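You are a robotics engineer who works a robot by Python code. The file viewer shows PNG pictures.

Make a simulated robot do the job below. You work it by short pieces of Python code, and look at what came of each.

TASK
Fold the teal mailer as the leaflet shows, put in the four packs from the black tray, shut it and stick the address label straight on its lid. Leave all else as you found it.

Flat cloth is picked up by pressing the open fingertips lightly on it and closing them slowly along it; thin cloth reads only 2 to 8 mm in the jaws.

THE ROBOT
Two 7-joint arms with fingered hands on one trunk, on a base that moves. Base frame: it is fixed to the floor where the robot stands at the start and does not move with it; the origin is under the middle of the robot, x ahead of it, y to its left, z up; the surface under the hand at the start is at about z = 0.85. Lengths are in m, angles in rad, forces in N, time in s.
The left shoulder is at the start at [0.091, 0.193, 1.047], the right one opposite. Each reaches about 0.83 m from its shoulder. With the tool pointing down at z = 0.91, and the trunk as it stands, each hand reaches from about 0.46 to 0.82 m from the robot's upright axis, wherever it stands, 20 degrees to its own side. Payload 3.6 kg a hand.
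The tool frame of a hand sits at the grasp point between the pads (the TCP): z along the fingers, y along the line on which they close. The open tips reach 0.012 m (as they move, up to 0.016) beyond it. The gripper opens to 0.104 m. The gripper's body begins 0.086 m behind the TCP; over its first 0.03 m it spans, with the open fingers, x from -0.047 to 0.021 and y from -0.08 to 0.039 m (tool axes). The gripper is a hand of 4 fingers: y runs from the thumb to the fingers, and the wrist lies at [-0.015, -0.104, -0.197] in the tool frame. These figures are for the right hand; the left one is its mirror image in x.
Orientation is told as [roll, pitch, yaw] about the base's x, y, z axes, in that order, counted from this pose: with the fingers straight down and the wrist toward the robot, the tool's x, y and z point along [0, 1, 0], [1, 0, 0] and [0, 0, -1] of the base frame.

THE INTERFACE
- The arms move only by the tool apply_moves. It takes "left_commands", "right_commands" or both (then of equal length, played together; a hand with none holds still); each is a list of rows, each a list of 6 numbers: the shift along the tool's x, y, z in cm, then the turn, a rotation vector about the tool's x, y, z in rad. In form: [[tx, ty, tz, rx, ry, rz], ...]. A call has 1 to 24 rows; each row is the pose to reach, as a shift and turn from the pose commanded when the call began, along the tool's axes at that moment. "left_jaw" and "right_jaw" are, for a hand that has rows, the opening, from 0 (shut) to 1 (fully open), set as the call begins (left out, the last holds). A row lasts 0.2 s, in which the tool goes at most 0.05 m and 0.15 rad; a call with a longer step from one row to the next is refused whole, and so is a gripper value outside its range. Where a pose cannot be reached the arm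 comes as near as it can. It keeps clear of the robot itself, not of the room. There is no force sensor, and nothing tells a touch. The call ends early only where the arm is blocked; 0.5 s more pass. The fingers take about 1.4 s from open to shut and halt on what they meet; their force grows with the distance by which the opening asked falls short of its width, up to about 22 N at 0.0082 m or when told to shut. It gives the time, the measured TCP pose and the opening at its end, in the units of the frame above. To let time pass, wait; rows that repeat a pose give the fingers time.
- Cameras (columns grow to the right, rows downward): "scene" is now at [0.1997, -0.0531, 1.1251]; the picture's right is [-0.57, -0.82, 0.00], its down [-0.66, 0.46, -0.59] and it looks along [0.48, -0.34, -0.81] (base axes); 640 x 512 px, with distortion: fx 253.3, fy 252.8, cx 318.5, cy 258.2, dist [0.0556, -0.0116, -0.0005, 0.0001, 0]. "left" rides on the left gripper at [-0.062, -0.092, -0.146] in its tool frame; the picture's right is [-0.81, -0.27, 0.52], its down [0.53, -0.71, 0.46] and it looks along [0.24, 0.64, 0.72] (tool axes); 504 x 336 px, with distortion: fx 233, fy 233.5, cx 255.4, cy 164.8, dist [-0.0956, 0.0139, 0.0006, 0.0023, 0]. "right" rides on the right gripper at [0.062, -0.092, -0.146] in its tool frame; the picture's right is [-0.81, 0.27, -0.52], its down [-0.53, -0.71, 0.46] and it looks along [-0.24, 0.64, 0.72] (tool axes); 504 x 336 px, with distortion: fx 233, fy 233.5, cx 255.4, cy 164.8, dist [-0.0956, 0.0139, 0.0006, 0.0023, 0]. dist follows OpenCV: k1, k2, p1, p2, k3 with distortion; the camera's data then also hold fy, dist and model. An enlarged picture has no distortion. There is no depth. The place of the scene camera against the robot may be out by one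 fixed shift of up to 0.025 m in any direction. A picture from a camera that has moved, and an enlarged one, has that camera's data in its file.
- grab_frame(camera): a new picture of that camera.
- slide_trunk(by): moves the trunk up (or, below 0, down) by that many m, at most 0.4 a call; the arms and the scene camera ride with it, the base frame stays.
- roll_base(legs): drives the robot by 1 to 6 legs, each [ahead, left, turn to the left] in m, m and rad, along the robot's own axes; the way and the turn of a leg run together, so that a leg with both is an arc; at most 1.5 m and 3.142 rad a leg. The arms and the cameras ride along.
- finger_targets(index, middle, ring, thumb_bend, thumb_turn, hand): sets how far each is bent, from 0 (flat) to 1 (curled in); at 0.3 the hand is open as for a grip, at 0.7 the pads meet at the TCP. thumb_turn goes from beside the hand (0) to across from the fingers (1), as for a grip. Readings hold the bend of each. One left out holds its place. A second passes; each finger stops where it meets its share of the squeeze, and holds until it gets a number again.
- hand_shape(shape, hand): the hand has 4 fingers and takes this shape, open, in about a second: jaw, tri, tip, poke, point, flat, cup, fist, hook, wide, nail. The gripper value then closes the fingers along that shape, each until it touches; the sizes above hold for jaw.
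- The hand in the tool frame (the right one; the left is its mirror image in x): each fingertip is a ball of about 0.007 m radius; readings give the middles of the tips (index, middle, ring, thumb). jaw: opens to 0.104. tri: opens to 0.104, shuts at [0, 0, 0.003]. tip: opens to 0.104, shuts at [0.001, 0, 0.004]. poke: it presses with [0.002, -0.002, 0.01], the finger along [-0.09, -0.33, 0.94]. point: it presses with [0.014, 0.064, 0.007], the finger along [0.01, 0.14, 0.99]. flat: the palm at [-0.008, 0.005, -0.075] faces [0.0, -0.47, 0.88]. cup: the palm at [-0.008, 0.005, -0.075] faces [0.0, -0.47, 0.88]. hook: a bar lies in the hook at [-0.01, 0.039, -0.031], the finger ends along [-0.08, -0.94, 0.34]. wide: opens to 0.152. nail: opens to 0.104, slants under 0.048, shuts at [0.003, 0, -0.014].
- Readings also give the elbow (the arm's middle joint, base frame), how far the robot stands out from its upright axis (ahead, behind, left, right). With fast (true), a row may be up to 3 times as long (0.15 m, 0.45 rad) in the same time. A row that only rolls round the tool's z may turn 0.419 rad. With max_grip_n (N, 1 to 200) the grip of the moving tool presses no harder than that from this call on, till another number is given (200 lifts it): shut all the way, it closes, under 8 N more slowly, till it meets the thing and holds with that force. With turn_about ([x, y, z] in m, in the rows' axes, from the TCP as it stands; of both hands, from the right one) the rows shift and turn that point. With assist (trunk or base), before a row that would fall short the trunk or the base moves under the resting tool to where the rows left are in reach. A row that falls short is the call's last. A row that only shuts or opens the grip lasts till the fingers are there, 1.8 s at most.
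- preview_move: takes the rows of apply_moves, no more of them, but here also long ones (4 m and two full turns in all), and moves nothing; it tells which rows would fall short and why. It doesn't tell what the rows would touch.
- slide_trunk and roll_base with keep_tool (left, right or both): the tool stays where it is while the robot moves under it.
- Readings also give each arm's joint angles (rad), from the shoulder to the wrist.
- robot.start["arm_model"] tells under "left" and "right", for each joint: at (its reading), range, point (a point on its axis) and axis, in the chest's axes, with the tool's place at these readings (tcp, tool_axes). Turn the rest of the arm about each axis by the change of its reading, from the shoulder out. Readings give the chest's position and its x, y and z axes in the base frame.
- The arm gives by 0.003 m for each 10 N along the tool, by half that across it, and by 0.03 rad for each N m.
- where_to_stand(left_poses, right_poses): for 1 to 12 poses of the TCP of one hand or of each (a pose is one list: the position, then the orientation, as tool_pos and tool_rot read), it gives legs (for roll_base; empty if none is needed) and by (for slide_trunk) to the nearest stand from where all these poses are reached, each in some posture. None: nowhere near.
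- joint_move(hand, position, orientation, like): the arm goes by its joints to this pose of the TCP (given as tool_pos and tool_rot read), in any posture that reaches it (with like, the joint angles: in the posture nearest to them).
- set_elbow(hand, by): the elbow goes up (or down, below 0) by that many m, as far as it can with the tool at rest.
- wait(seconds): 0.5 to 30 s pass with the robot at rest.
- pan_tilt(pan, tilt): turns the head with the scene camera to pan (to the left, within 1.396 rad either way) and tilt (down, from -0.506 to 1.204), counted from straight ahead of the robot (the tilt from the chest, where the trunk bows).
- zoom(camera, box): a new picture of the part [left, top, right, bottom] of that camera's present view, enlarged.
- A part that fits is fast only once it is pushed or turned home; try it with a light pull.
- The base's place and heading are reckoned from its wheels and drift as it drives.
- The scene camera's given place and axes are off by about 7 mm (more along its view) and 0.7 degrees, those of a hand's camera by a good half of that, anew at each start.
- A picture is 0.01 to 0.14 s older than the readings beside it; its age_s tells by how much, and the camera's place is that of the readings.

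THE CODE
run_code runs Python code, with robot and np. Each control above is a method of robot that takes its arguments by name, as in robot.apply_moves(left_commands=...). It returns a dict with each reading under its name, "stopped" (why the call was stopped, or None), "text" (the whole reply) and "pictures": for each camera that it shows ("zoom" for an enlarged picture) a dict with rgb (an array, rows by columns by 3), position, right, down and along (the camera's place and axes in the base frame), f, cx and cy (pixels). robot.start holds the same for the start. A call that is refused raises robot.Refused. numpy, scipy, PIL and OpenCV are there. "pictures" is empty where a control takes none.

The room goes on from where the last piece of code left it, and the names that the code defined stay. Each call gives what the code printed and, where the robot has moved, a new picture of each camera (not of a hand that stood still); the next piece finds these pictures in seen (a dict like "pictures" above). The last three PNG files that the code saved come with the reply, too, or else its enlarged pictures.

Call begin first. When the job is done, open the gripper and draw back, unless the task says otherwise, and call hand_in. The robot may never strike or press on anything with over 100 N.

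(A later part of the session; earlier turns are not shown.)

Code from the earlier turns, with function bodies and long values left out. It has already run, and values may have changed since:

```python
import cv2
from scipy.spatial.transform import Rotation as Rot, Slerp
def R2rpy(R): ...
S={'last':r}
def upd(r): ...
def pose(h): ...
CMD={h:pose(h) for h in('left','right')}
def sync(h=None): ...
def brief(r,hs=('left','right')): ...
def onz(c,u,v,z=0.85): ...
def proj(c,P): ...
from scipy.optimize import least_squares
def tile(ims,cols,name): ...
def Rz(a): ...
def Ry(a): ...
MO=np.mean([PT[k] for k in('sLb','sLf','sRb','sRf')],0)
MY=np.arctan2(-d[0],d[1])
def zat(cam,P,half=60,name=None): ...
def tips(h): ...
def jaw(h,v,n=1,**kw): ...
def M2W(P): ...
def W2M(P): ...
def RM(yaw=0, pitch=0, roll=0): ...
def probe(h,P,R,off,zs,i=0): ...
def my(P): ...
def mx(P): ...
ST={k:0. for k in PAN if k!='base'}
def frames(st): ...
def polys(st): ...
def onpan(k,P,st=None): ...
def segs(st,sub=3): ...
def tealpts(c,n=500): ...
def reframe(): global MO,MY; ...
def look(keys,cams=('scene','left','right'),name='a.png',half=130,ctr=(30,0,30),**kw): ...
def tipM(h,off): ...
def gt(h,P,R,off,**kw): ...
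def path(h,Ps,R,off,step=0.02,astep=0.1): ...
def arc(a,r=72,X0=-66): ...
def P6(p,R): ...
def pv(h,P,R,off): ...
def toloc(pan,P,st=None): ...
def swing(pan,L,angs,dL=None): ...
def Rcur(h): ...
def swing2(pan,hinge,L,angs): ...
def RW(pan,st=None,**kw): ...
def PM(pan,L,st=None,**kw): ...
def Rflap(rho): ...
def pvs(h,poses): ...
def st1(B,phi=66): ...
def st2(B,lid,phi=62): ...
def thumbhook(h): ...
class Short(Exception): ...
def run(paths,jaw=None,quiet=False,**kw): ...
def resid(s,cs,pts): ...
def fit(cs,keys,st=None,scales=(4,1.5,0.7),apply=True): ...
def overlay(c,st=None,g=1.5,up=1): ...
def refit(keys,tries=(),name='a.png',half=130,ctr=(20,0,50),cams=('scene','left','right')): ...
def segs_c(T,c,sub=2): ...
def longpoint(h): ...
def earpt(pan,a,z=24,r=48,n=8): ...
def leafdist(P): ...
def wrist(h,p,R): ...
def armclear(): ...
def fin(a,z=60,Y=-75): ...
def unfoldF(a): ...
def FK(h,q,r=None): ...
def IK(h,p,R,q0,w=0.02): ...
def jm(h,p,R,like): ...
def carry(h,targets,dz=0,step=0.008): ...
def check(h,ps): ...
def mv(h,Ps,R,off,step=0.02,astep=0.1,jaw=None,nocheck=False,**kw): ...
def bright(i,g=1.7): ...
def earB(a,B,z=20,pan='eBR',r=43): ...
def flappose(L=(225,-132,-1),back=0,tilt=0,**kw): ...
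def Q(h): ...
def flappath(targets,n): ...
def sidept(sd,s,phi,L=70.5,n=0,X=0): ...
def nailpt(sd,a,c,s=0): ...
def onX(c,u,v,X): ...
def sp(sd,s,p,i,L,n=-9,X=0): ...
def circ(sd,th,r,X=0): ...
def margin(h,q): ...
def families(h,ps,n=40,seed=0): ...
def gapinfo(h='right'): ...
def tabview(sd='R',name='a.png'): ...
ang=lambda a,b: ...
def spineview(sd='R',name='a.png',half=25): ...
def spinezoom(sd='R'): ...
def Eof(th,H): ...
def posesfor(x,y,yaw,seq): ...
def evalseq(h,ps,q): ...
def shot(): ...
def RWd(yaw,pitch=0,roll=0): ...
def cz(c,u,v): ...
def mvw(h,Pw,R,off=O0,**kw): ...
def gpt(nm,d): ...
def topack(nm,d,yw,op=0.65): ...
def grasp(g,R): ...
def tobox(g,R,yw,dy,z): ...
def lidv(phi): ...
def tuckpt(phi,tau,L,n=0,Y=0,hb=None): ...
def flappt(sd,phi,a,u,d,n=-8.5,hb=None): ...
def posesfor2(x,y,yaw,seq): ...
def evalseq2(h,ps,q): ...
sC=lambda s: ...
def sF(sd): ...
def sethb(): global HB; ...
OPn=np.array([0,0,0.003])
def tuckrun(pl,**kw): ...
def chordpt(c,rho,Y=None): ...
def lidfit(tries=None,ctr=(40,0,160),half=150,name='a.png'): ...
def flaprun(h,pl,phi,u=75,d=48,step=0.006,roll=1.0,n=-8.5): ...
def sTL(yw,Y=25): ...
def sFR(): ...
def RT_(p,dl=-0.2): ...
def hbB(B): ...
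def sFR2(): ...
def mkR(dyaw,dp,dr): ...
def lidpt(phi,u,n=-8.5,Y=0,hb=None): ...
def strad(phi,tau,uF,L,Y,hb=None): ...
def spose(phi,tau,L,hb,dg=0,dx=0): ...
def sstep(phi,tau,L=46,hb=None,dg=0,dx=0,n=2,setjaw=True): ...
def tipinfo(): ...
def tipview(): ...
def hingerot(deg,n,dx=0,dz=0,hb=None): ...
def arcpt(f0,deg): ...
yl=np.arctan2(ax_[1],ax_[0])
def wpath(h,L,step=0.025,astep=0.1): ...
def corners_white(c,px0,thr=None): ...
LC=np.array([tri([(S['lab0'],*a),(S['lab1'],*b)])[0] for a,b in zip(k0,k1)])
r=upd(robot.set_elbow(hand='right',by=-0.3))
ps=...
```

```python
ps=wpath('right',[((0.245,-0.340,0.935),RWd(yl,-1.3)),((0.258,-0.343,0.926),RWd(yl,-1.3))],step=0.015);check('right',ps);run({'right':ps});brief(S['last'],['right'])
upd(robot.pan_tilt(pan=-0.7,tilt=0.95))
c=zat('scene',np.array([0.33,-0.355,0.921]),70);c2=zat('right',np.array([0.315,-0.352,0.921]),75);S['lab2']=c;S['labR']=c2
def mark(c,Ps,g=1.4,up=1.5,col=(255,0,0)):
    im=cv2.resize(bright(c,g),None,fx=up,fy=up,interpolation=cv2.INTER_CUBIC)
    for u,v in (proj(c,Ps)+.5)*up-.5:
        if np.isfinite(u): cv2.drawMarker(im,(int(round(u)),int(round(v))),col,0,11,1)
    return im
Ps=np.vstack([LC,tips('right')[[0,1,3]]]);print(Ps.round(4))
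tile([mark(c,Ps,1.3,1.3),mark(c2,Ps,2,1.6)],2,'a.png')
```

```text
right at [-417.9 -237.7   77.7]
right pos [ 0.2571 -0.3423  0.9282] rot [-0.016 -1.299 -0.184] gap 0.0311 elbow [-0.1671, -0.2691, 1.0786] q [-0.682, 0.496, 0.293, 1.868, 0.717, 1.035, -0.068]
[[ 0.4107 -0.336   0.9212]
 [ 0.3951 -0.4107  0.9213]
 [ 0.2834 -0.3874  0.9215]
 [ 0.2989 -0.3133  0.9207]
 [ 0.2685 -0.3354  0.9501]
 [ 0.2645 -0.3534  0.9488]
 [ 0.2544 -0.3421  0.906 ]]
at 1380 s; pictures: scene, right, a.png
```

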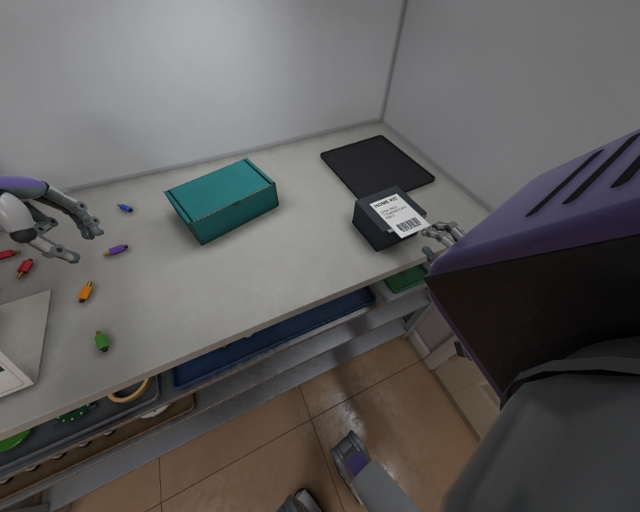

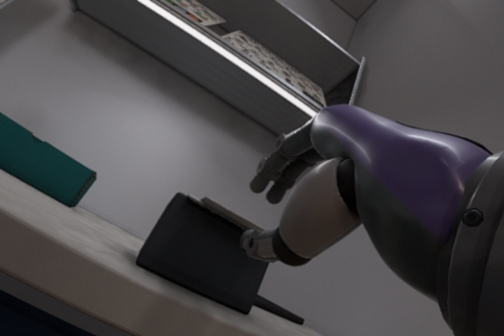

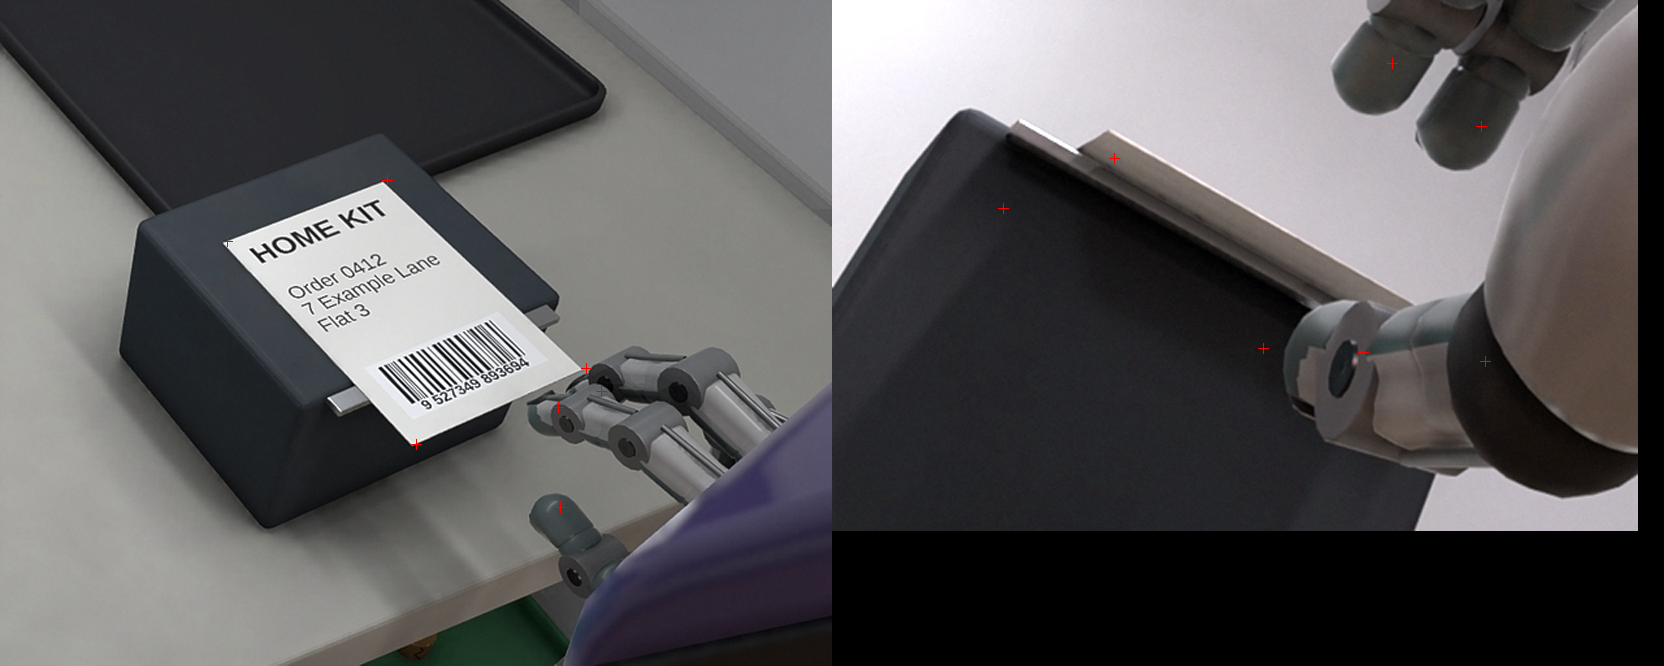

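```python
E=(LC[2]+LC[3])/2;aL=np.array([np.cos(yl),np.sin(yl),0]);tgt=E+0.009*aL;tgt[2]=0.9245
RL=RWd(yl-0.01,-1.4,0.0)
mvw('right',[tgt-0.02*aL,tgt],RL,OPn,step=0.008,astep=0.05);brief(S['last'],['right'])
p,R=pose('right');print(p+R@OPn,tgt)
jaw('right',0.14,n=2)
c=zat('scene',tgt,35);c2=zat('right',tgt,50)
Ps=np.vstack([LC,tips('right')[[0,1,3]]]);print(Ps[4:].round(4))
tile([mark(c,Ps,1.3,1.3),mark(c2,Ps,2,1.6)],2,'a.png')
```

```text
right pt [-375.3 -247.2   75.8] aim [-375.1 -247.7   74. ] aerr 0.006 t 1381.6
right pos [ 0.2968 -0.351   0.9268] rot [ 0.009 -1.396 -0.218] gap 0.0311 elbow [-0.1342, -0.2751, 1.0407] q [-0.496, 0.517, 0.237, 1.749, 0.71, 1.073, -0.07]
[ 0.2997 -0.3516  0.9263] [ 0.2999 -0.3521  0.9245]
[[ 0.3039 -0.3435  0.9408]
 [ 0.3015 -0.362   0.94  ]
 [ 0.2971 -0.351   0.912 ]]
at 1383 s; pictures: scene, right, a.png
```

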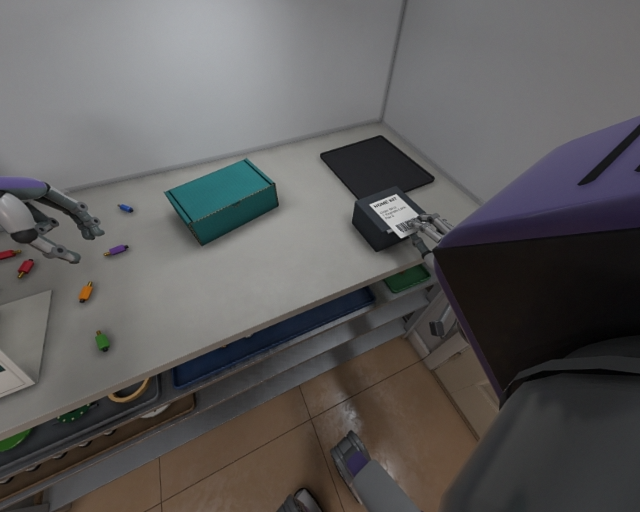

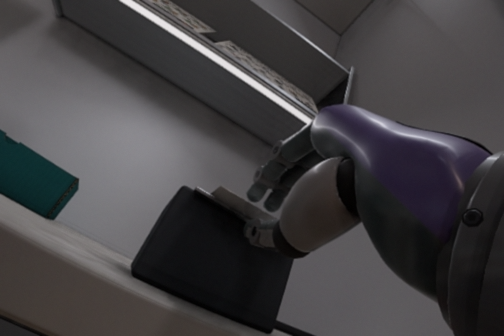

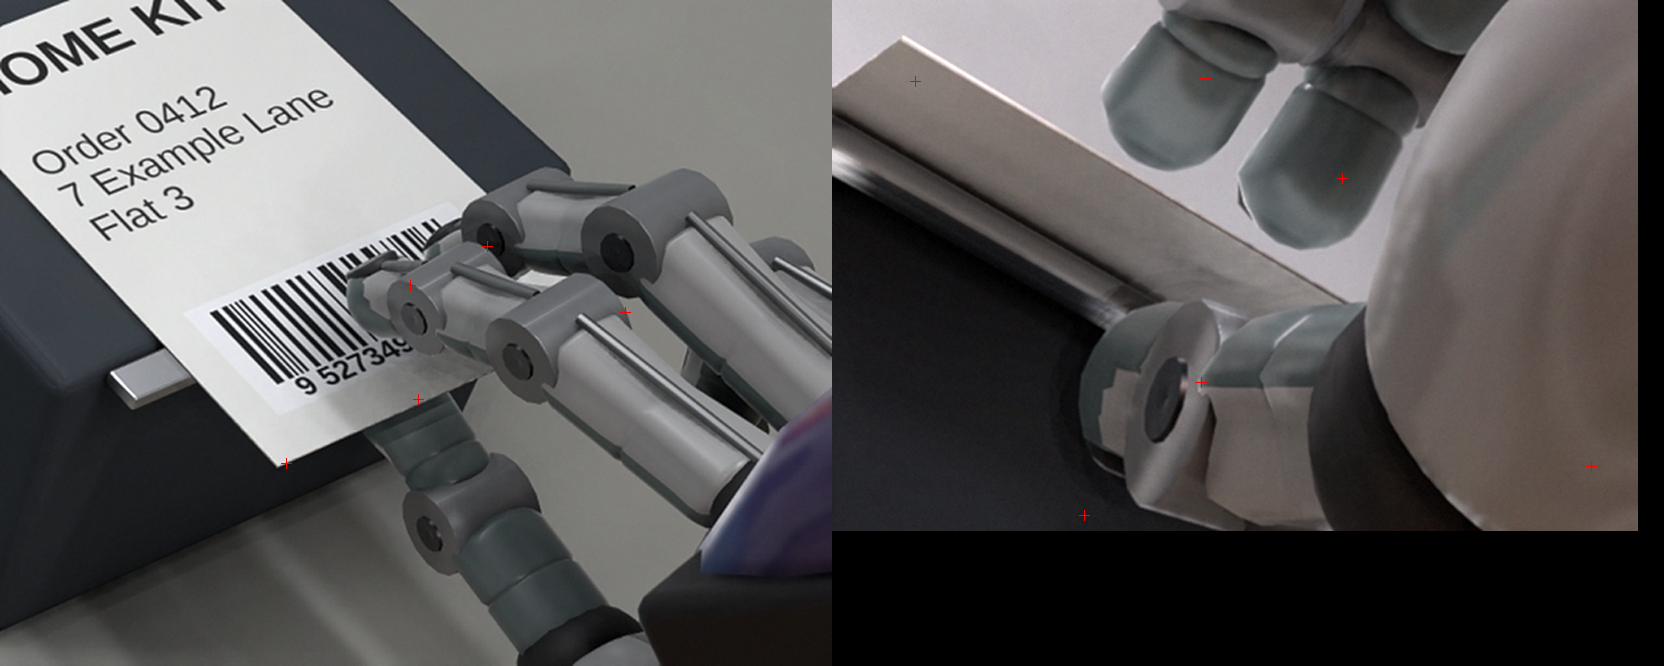

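```python
r=jaw('right',0.0,n=3,max_grip_n=7);print(r['right_finger_gap'],r['right_fingertips'])
c0=zat('scene',tgt+0.04*aL,50);c20=zat('right',tgt+0.02*aL,70)
mvw('right',[tgt+[0,0,0.004],tgt+[0,0,0.012]],RL,OPn,step=0.003);print(S['last']['right_finger_gap'])
c=zat('scene',tgt+0.04*aL,50);c2=zat('right',tgt+0.02*aL,70)
tile([mark(c0,LC,1.3,1),mark(c20,LC,2,1.27),mark(c,LC,1.3,1),mark(c2,LC,2,1.27)],2,'a.png')
```

```text
0.0001 [[0.0081, 0.004, 0.0043], [-0.0086, 0.0046, 0.0034], [-0.0248, -0.0071, -0.0616], [0.0005, -0.0083, 0.0027]]
right pt [-375.6 -247.4   86.1] aim [-375.1 -247.7   86. ] aerr 0.004 t 1386.3
0.0001
at 1386 s; pictures: scene, right, a.png
```

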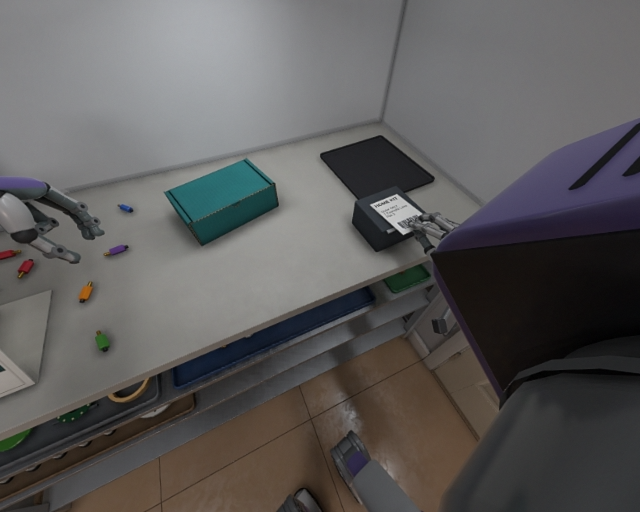

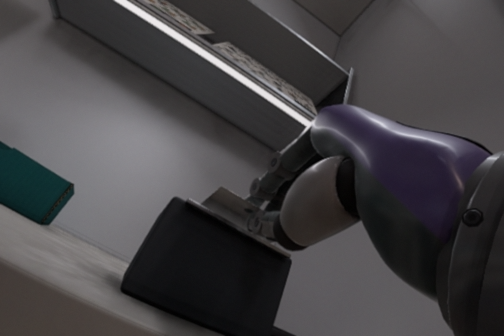

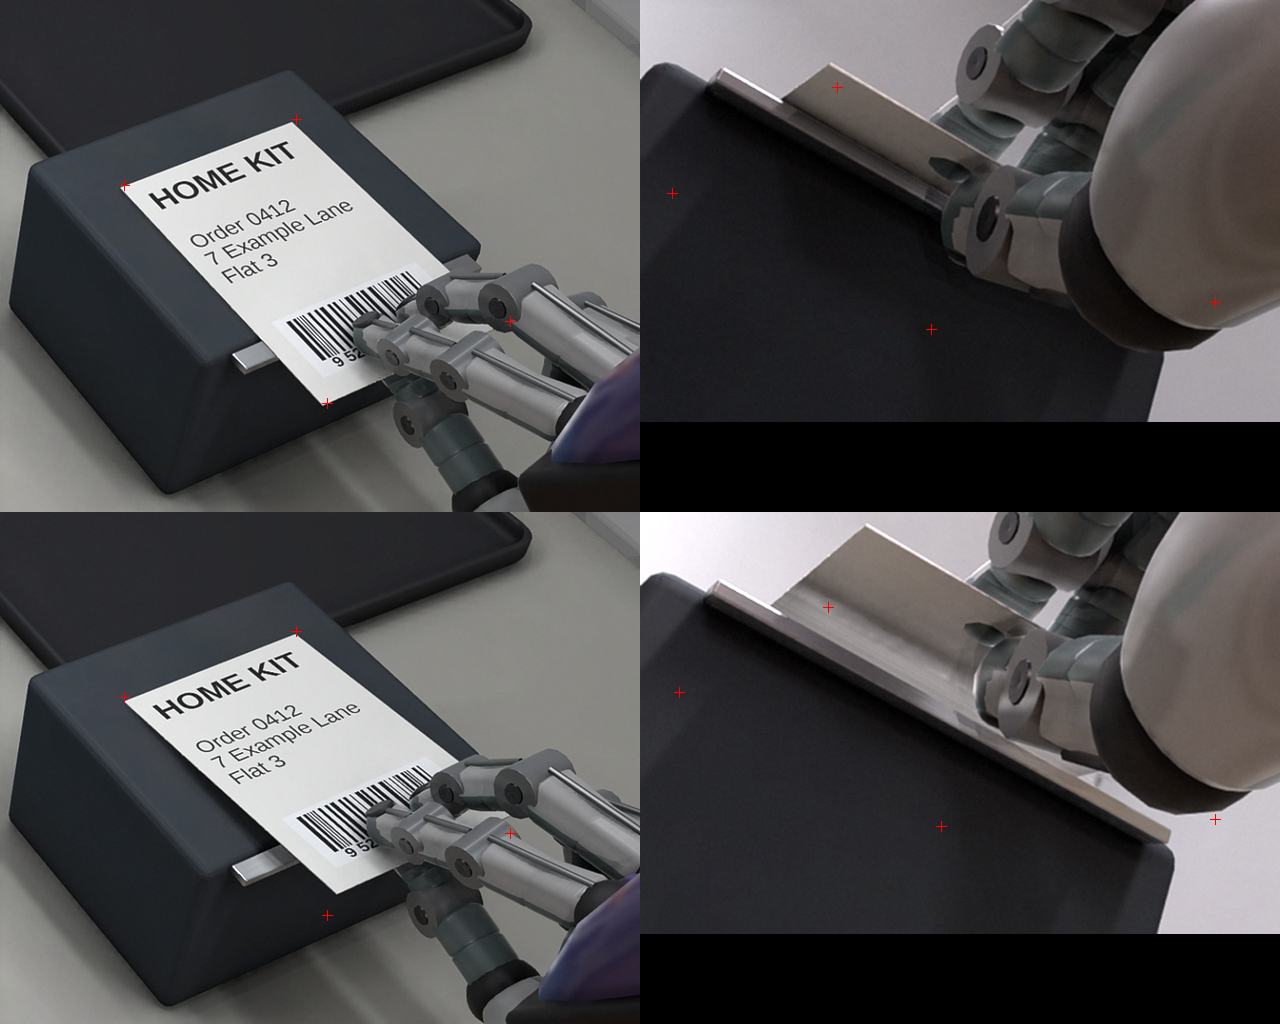

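```python
mvw('right',[tgt+[0,0,0.03],tgt+[0,0,0.06]],RL,OPn,step=0.006);brief(S['last'],['right'])
c=zat('scene',tgt+0.04*aL+[0,0,0.04],60);c2=zat('right',tgt+0.04*aL+[0,0,0.045],90)
tile([mark(c,LC,1.3,1),mark(c2,LC,2,1.27)],2,'a.png')
```

```text
right pt [-374.3 -246.5  135.4] aim [-375.1 -247.7  134. ] aerr 0.004 t 1388.3
right pos [ 0.2978 -0.3503  0.9864] rot [ 0.002 -1.396 -0.214] gap 0.0001 elbow [-0.1572, -0.2752, 1.0661] q [-0.625, 0.51, 0.377, 1.976, 0.778, 0.939, -0.108]
at 1388 s; pictures: scene, right, a.png
```

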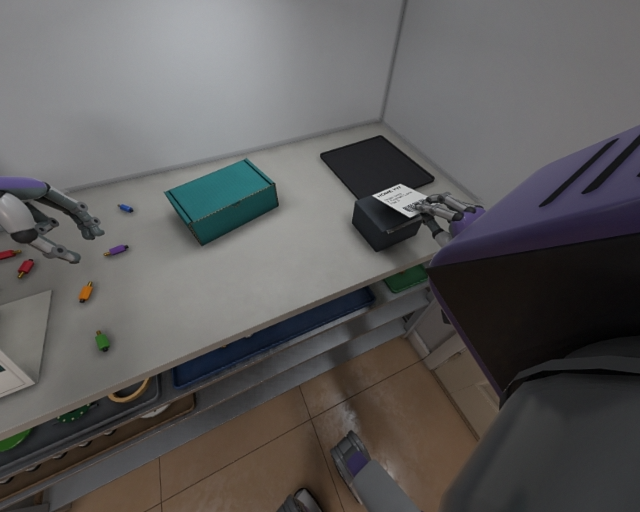

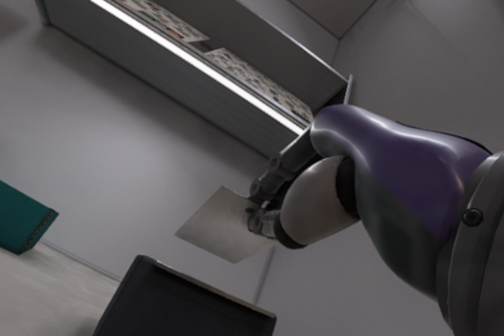

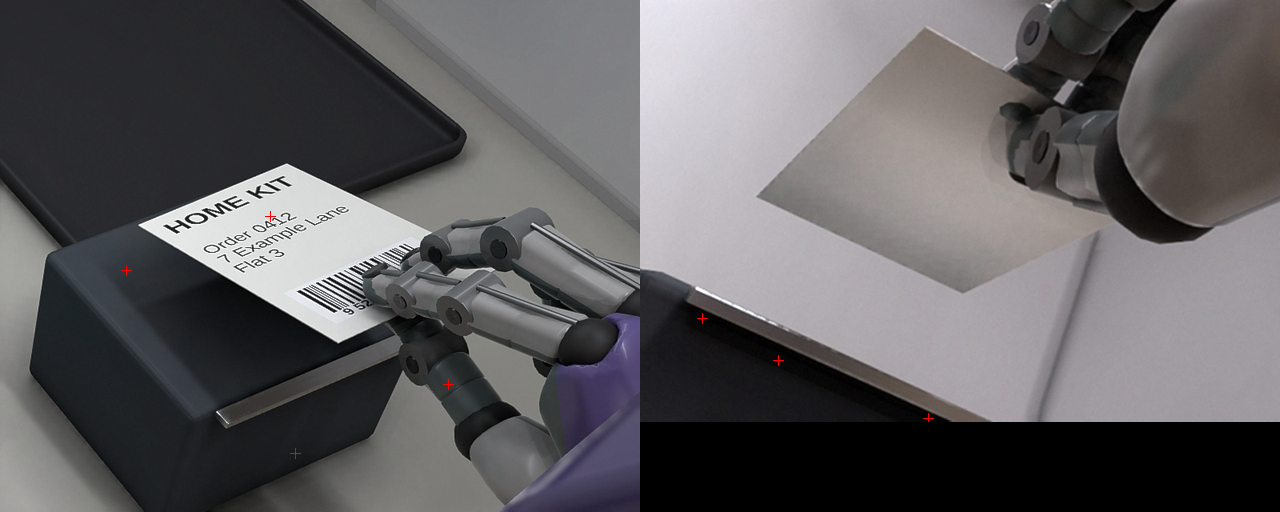

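```python
LW,LL=0.0752,0.113
LMod=np.array([[LL/2,LW/2,0],[LL/2,-LW/2,0],[-LL/2,-LW/2,0],[-LL/2,LW/2,0]])
def labfit(obs,x0):
    def f(x):
        P=x[:3]+LMod@Rot.from_rotvec(x[3:]).as_matrix().T;return np.concatenate([(proj(c_,P[i])[0]-np.array(uv))/c_['f']*np.linalg.norm(P[i]-c_['position'])*1000 for c_,i,uv in obs])
    s=least_squares(f,x0);x=s.x;Rl=Rot.from_rotvec(x[3:]).as_matrix();return x[:3],Rl,s.fun.round(1)
obs=[(c,0,(138,221)),(c,1,(288,163)),(c,3,(337,344)),(c2,0,((756-640)/1.27,196/1.27)),(c2,1,((963-640)/1.27,293/1.27)),(c2,3,((926-640)/1.27,27/1.27))]
pl_,Rl_,res_=labfit(obs,np.r_[tgt+0.045*aL+[0,0,0.05],0,0.2,yl]);print(pl_,np.degrees(Rot.from_matrix(Rl_).as_euler('ZYX')),res_)
p,R=pose('right');LT=(R.T@(pl_-p),R.T@Rl_);print('in tool',((pl_+LMod@Rl_.T-p)@R*1000).round(1))
ps=wpath('right',[((0.31,-0.335,1.03),RWd(-0.2,-1.35)),((0.38,-0.27,1.04),RWd(-0.12,-1.25)),((0.46,-0.17,1.04),RWd(0,-1.2))],step=0.02,astep=0.06);check('right',ps);run({'right':ps});brief(S['last'],['right'])
upd(robot.pan_tilt(pan=-0.25,tilt=0.95))
```

```text
[ 0.3437 -0.3558  0.9701] [-11.1213  14.2881  -1.0199] [ 0.5 -0.  -0.  -0.7  0.6 -0.  -0.8 -0.4  0.2  0.7 -0.8 -0.2]
in tool [[ 42.8 -13.  103.8]
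 [-32.3 -11.4 105.2]
 [-34.3  -3.   -7.4]
 [ 40.9  -4.6  -8.9]]
right at [-213.1  -65.7  191.4]
right pos [ 0.4611 -0.1694  1.0419] rot [ 0.013 -1.198 -0.016] gap 0.0001 elbow [-0.0373, -0.1489, 0.9364] q [-0.005, 0.101, 0.225, 2.318, 0.895, -0.138, -0.67]
at 1393 s; pictures: scene, right
```

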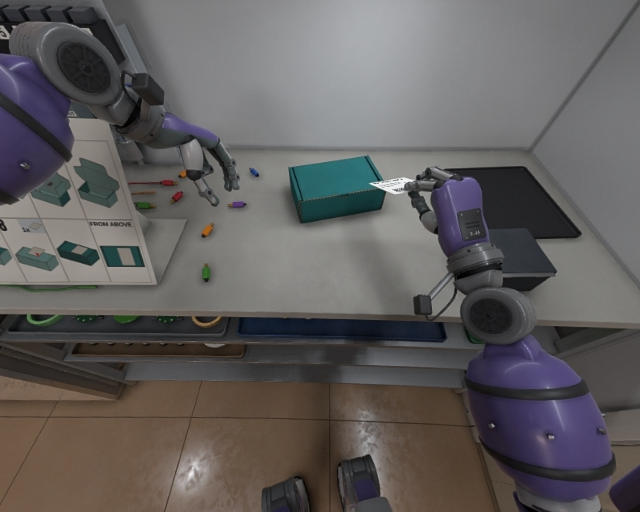

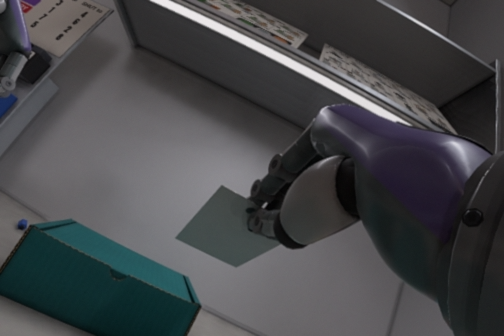

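```python
ps=wpath('right',[((0.485,-0.11,1.045),RWd(0,-1.2))],step=0.02,astep=0.06);check('right',ps);run({'right':ps});brief(S['last'],['right'])
r=upd(robot.roll_base(legs=[[0,-0.072,0],[0.08,0,0]]));sync();print(r['robot x, y, heading'],r['stopped']);armclear();brief(r)
refit(['x','y','yaw','B','lid'],[{'x':[-6,-3,0,3,6],'y':[-6,-3,0,3,6]}],half=130,ctr=(0,-10,70))
```

```text
right at [-190.8   -6.5  196.4]
right pos [ 0.4831 -0.1101  1.0469] rot [-0.014 -1.196  0.014] gap 0.0001 elbow [-0.0047, -0.1869, 0.9316] q [0.089, 0.243, -0.079, 2.304, -0.855, -0.262, 0.998]
[0.08, 0.009, 0.001] None
left forearm axis to leaflet 0.14 wrist [0.62  0.178 1.213] elbow [0.3959 0.3558 1.1623] | right elbow [0.0762, -0.2537, 0.9344]
left pos [0.6433 0.0817 1.0127] rot [-0.301  0.194 -0.503] gap 0.044 elbow [0.3959, 0.3558, 1.1623] q [1.658, 0.586, -1.161, 1.435, 1.41, -1.258, 0.379]
right pos [ 0.5642 -0.1793  1.047 ] rot [-0.012 -1.201  0.012] gap 0.0001 elbow [0.0762, -0.2537, 0.9344] q [0.089, 0.244, -0.08, 2.304, -0.855, -0.262, 0.998]
x=673.1(0.2) y=-99.6(0.1) yaw=0.4(0.1) B=89.6(0.2) lid=89.8(0.2) inl 0.81
at 1399 s; pictures: scene, right, left, a.png
```

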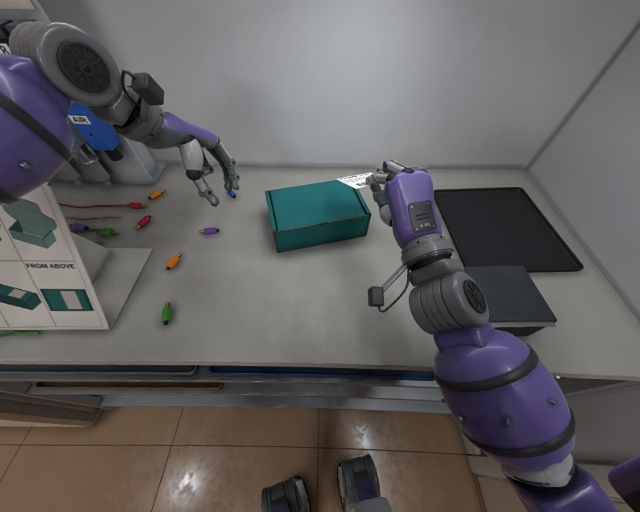

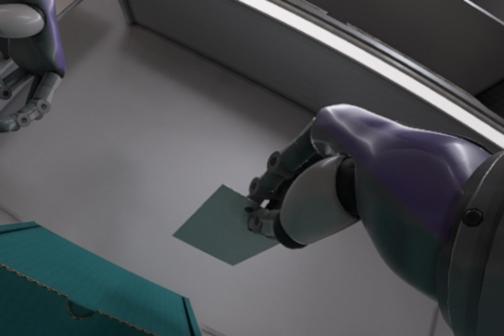

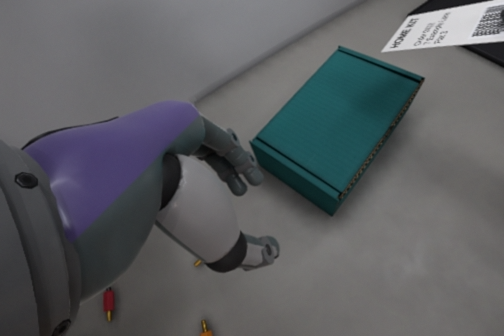

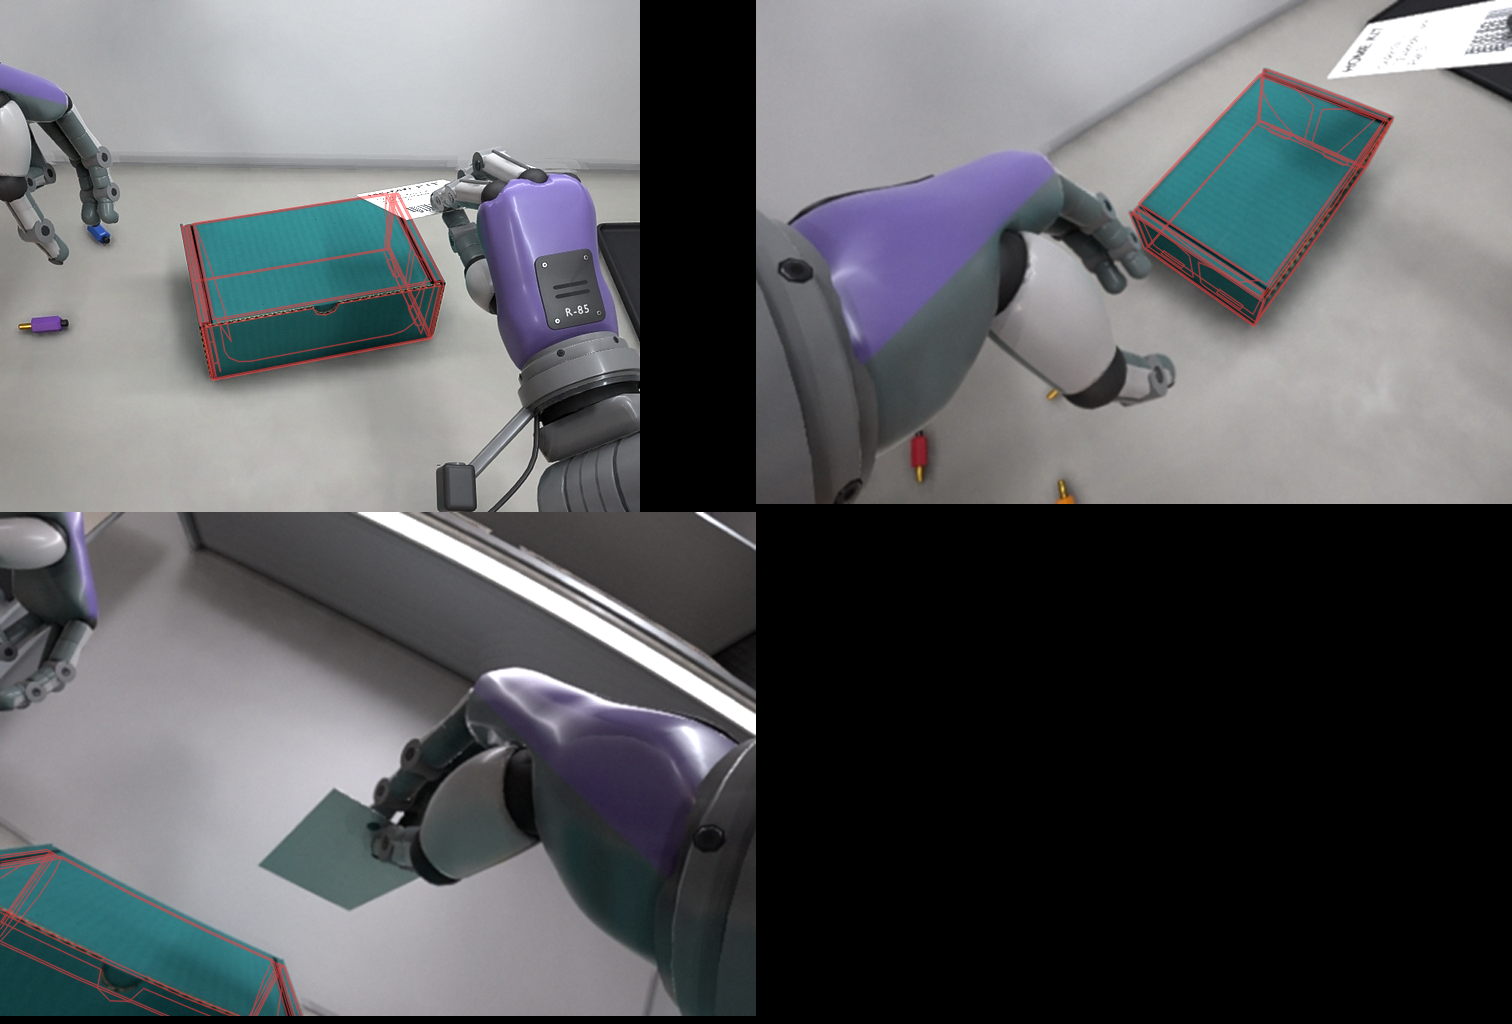

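```python
ST.update(B=90,lid=90.5);reframe();sethb()
jaw('right',0.0,n=1,max_grip_n=10)
OFar=LT[0]+LT[1]@np.array([LL/2,0,0]);print(OFar)
mv('right',[[40,-19,125],[57,-19,86]],RM(-0.02,-1.3),OFar,step=0.015,astep=0.05);brief(S['last'],['right'])
def labpred():
    p,R=pose('right');return p+R@LT[0]+LMod@(R@LT[1]).T
Pl=labpred();print(W2M(Pl).round(1))
c=zat('scene',M2W([0,-19,95]),55);c2=zat('left',M2W([0,-19,95]),85);c3=zat('right',M2W([0,-19,95]),85)
tile([mark(c,Pl,1.2,1.2),mark(c2,Pl,1.3,1.5),mark(c3,Pl,1.8,1.5)],2,'a.png')
```

```text
[ 0.0052 -0.0122  0.1045]
right pt [ 57.9 -19.1  86.1] aim [ 57 -19  86] aerr 0.006 t 1401.9
right pos [ 0.6338 -0.1226  0.9768] rot [-0.009 -1.296  0.   ] gap 0.0001 elbow [0.1518, -0.2584, 0.9305] q [0.361, 0.295, -0.424, 1.812, -1.888, -0.545, 2.032]
[[ 57.6  18.5  85.5]
 [ 58.2 -56.7  86.8]
 [-48.  -56.9 125.5]
 [-48.6  18.3 124.2]]
at 1402 s; pictures: scene, right, a.png
```

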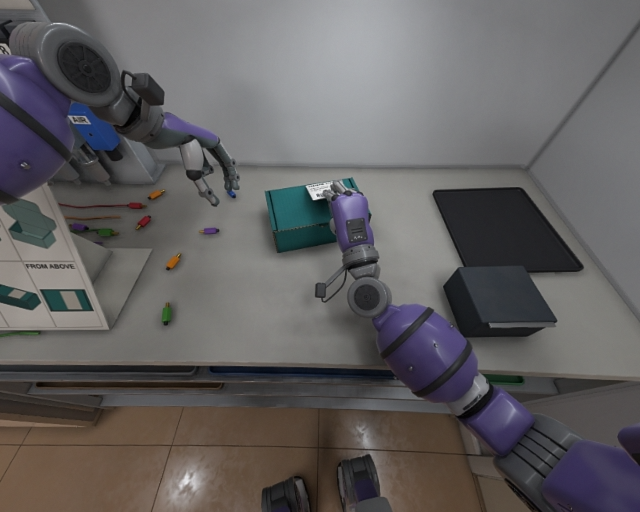

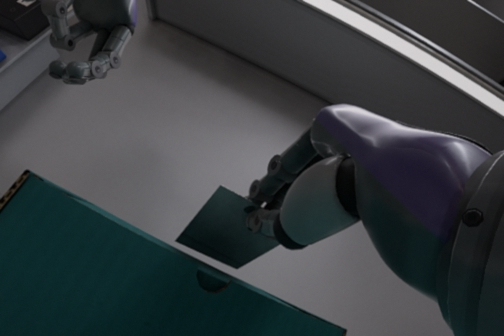

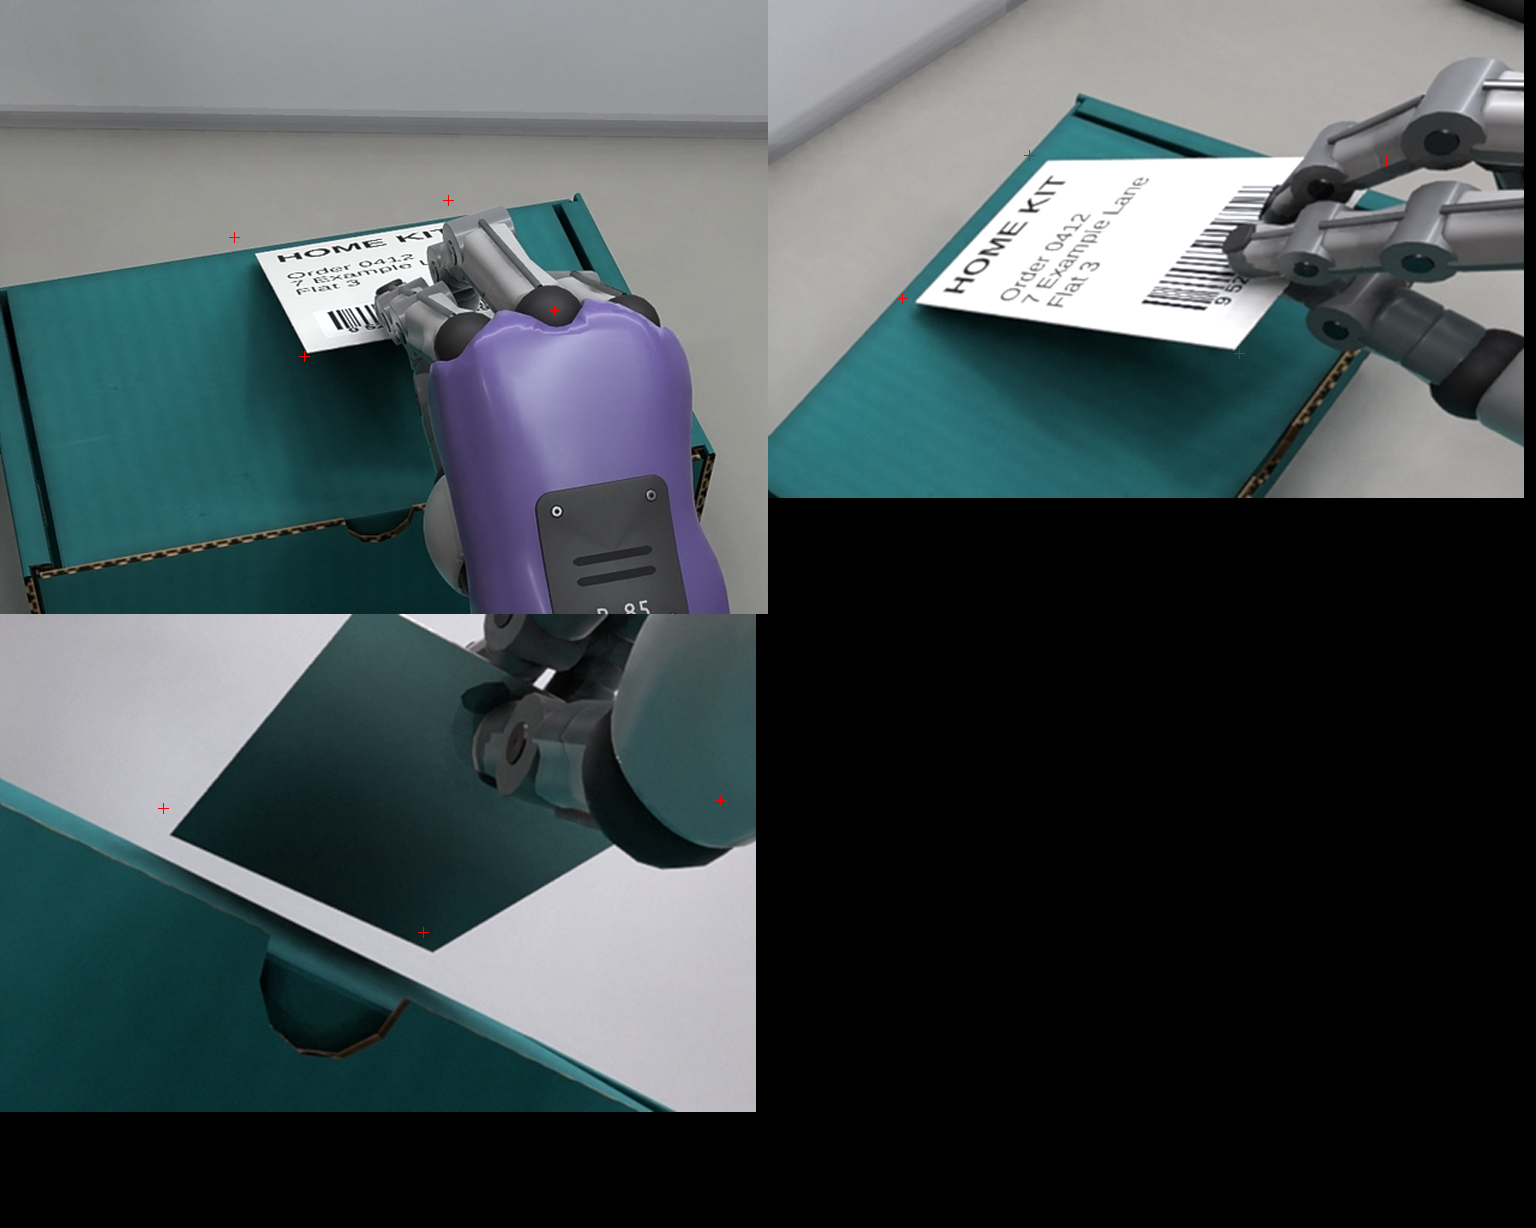

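```python
def un(u,v,up,ou=0,ov=0): return ((u-ou+.5)/up-.5,(v-ov+.5)/up-.5)
refit(['x','y','yaw','lid'],half=130,ctr=(0,-10,70),cams=('scene','left'),name=None);reframe()
obs=[(c,0,un(255,253,1.2)),(c,3,un(307,353,1.2)),(c2,0,un(915,304,1.5,768)),(c2,1,un(1047,161,1.5,768)),(c2,3,un(1235,349,1.5,768))]
p,R=pose('right');x0=np.r_[p+R@LT[0],Rot.from_matrix(R@LT[1]).as_rotvec()]
for ob in [obs,obs+[(c3,0,un(170,834,1.5,0,614)),(c3,1,un(432,952,1.5,0,614))]][::-1]:
    pl_,Rl_,res_=labfit(ob,x0);print(W2M(pl_+LMod@Rl_.T).round(1).tolist(),np.degrees(Rot.from_matrix(Rz(-MY)@Rl_).as_euler('ZYX')).round(1),res_)
# check: lid corners seen in the same pictures
print(W2M(onz(c2,*un(1078,100,1.5,768),MO[2]+0.0725)).round(1),W2M(onz(c,*un(577,198,1.2),MO[2]+0.0725)).round(1))
print([W2M(onz(c2,*un(*p_,1.5,768),MO[2]+0.0725)).round(1) for p_ in [(800,378),(900,278),(1030,148)]])
print([W2M(onz(c,*un(*p_,1.2),MO[2]+0.0725)).round(1) for p_ in [(50,282),(255,250),(530,206)]])
```

```text
x=673.7(0.1) y=-99.4(0.1) yaw=0.6(0.1) lid=91.2(0.2) inl 0.76
[[55.1, 13.7, 80.2], [53.2, -61.4, 83.1], [-50.4, -57.2, 127.9], [-48.6, 17.9, 125.0]] [-2.4 23.3 -2.4] [-2.1 -0.4 -0.8 -0.2  0.  -0.5 -0.5 -0.6  1.1  0.1 -0.4  1.   1.3  1. ]
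[[56.0, 11.9, 78.1], [53.7, -63.2, 81.0], [-49.7, -58.2, 126.3], [-47.4, 16.9, 123.4]] [-2.8 23.6 -2.4] [-0.4  0.4 -0.   0.1  0.3 -0.6 -0.1  0.  -0.1 -0.1]
[  66.4 -105.3   72.5] [  65.9 -107.9   72.5]
[array([73.2, 55.9, 72.5]), array([70.9,  1.5, 72.5]), array([ 67.6, -75.1,  72.5])]
[array([65.4, 81.3, 72.5]), array([65.2,  9.7, 72.5]), array([ 65.5, -90.3,  72.5])]
at 1402 s; pictures: 2978_zoom.png
```

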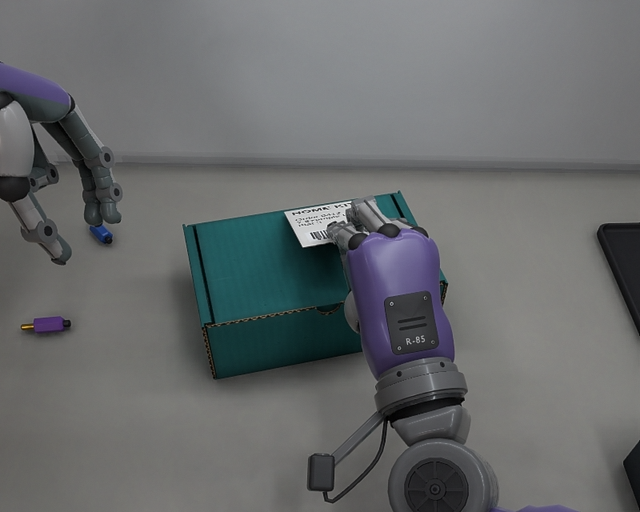

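```python
pa,Ra,_=labfit(obs+[(c3,0,un(170,834,1.5,0,614)),(c3,1,un(432,952,1.5,0,614))],x0);pb,Rb_,_=labfit(obs,x0)
pl_=(pa+pb)/2;Rl_=Rot.from_matrix([Ra,Rb_]).mean().as_matrix()
p,R=CMD['right'];LT=(R.T@(pl_-p),R.T@Rl_);OFar=LT[0]+LT[1]@np.array([LL/2,0,0])
Rd=Rz(MY)@Ry(np.radians(23.0))@LT[1].T;print(R2rpy(Rd))
mv('right',[[57,-19.5,77.5]],Rd,OFar,step=0.003,astep=0.02)
def labpred():
    p,R=CMD['right'];return p+R@LT[0]+LMod@(R@LT[1]).T
def labview(Pl=None):
    global c,c2,c3
    c=zat('scene',M2W([0,-19,85]),55);c2=zat('left',M2W([0,-19,85]),85);c3=zat('right',M2W([0,-19,85]),85)
    Pl=labpred() if Pl is None else Pl
    tile([mark(c,Pl,1.2,1.2),mark(c2,Pl,1.3,1.5),mark(c3,Pl,1.8,1.5)],2,'a.png')
labview();print(W2M(labpred()).round(1))
```

```text
[ 0.1471 -1.3061 -0.1267]
right pt [ 56.2 -19.1  76.3] aim [ 57.  -19.5  77.5] aerr 0.005 t 1403.0
[[ 57.   18.1  77.5]
 [ 57.  -57.1  77.5]
 [-47.  -57.1 121.7]
 [-47.   18.1 121.7]]
at 1403 s; pictures: scene, right, a.png
```

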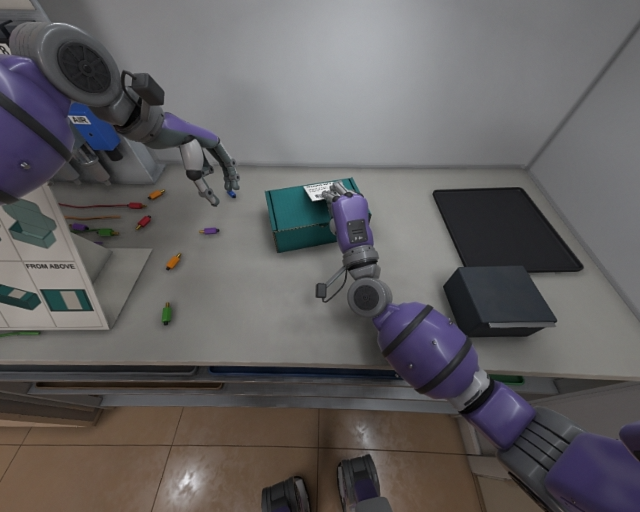

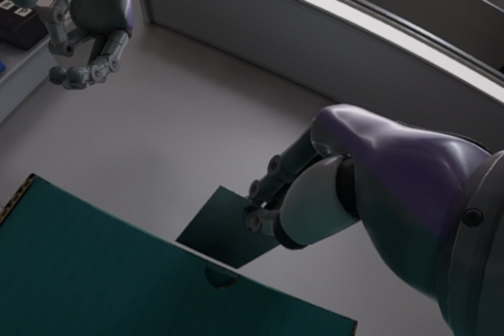

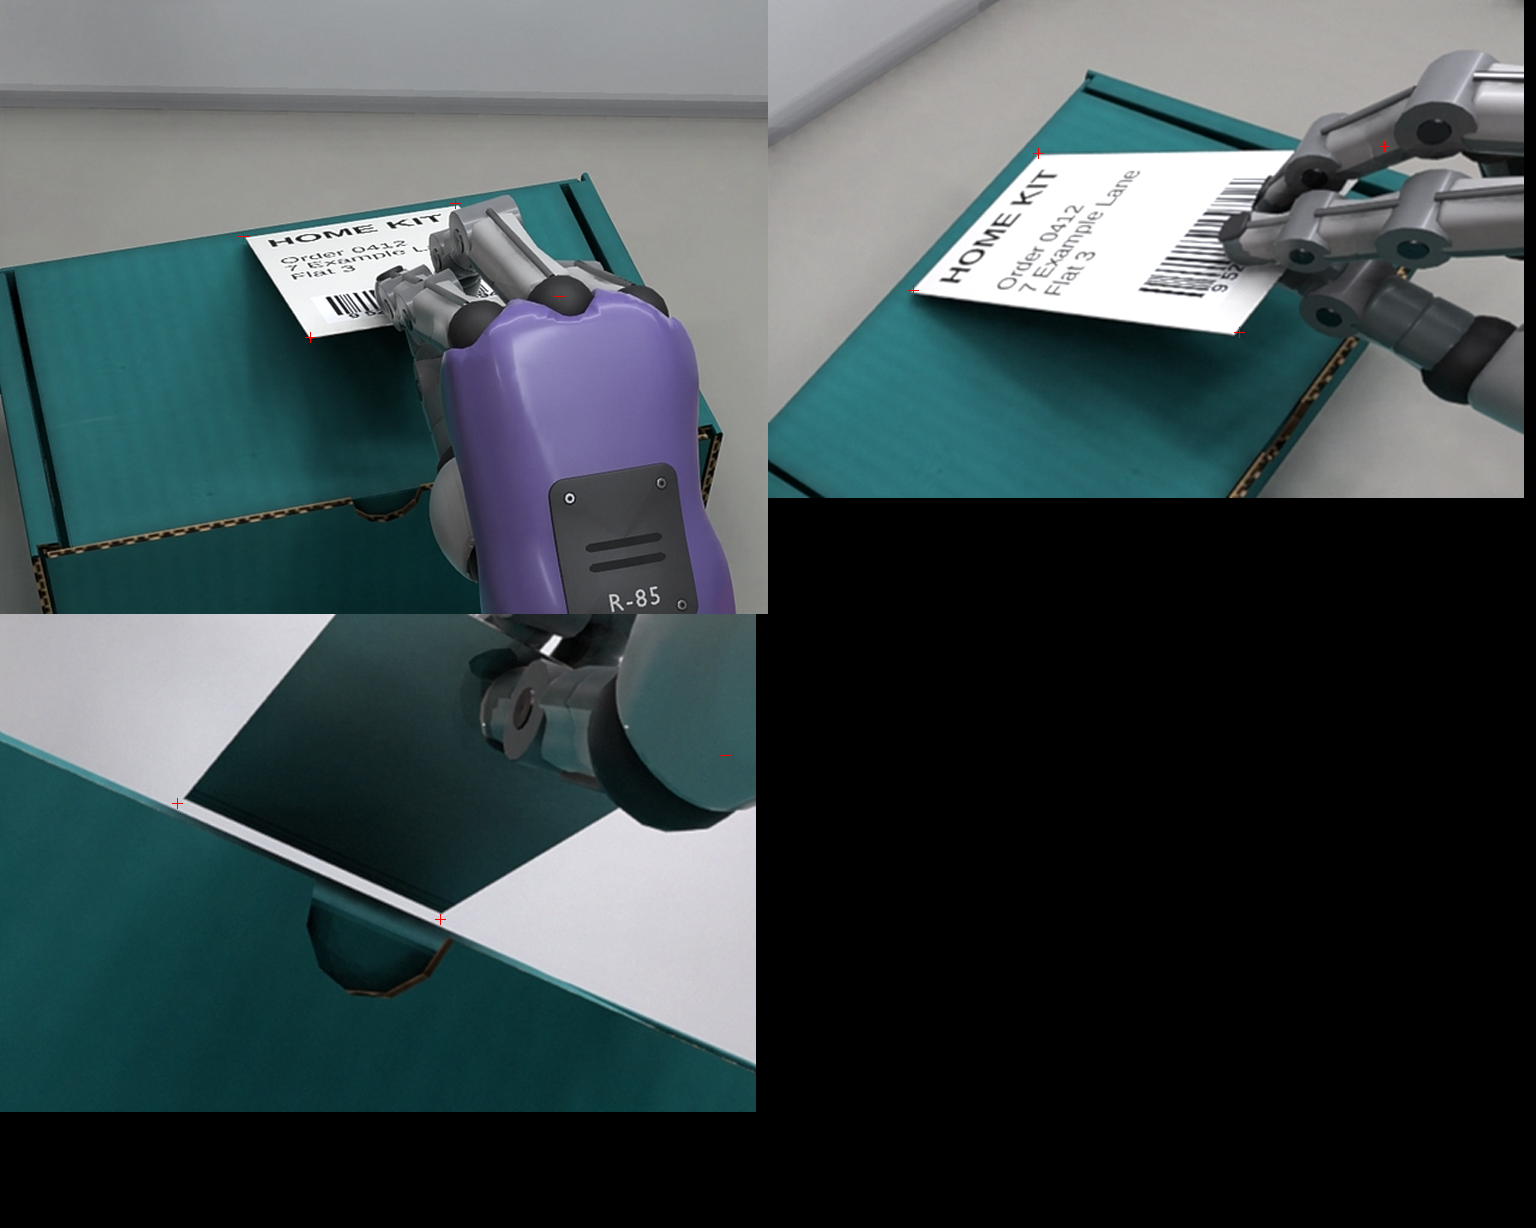

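```python
Pp=tipM('right',OPn);F=np.array([57,Pp[1],77.5]);d=Pp-F;F2=np.array([57.5,Pp[1],73.0]);print(Pp,d)
arc=lambda a:F2+Ry(-np.radians(a))@d
print(arc(0),arc(8.5))
mv('right',[arc(0),arc(3),arc(6),arc(8.5)],Rd,OPn,step=0.003);brief(S['last'],['right']);print(W2M(tips('right')).round(1))
def labM(far,slope,yaw=0):
    Rl=Rz(np.radians(yaw))@Ry(np.radians(slope));return np.array([M2W(np.array(far)+Rl@(P_*1000-[LL*500,0,0])) for P_ in LMod])
labview(labM([57.5,-19.5,73],14.5))
```

```text
[-36.2315 -21.4254 120.9841] [-93.2315   0.      43.4841]
[-35.7315 -21.4254 116.4841] [-41.1348 -21.4254 102.2259]
NOTE ['stopped in row 8 (right hand): the arm was blocked; the commanded pose is now the measured one']
right pos [ 0.6311 -0.1193  0.9748] rot [ 0.172 -1.32  -0.147] gap 0.0001 elbow [0.1605, -0.2724, 0.9341] q [0.38, 0.333, -0.473, 1.784, -1.923, -0.606, 2.147]
STOPPED stopped in row 8 (right hand): the arm was blocked; the commanded pose is now the measured one
Traceback (most recent call last):
  File "code319", line 4, in <module>
    mv('right',[arc(0),arc(3),arc(6),arc(8.5)],Rd,OPn,step=0.003);brief(S['last'],['right']);print(W2M(tips('right')).round(1))
    ~~^^^^^^^^^^^^^^^^^^^^^^^^^^^^^^^^^^^^^^^^^^^^^^^^^^^^^^^^^^^
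  File "code75", line 9, in mv
    r=run({h:ps},jaw=jaw,quiet=True,**kw)
  File "code50", line 21, in run
    raise Short(str(r['stopped']))
Short: stopped in row 8 (right hand): the arm was blocked; the commanded pose is now the measured one
at 1406 s; pictures: scene, right
```

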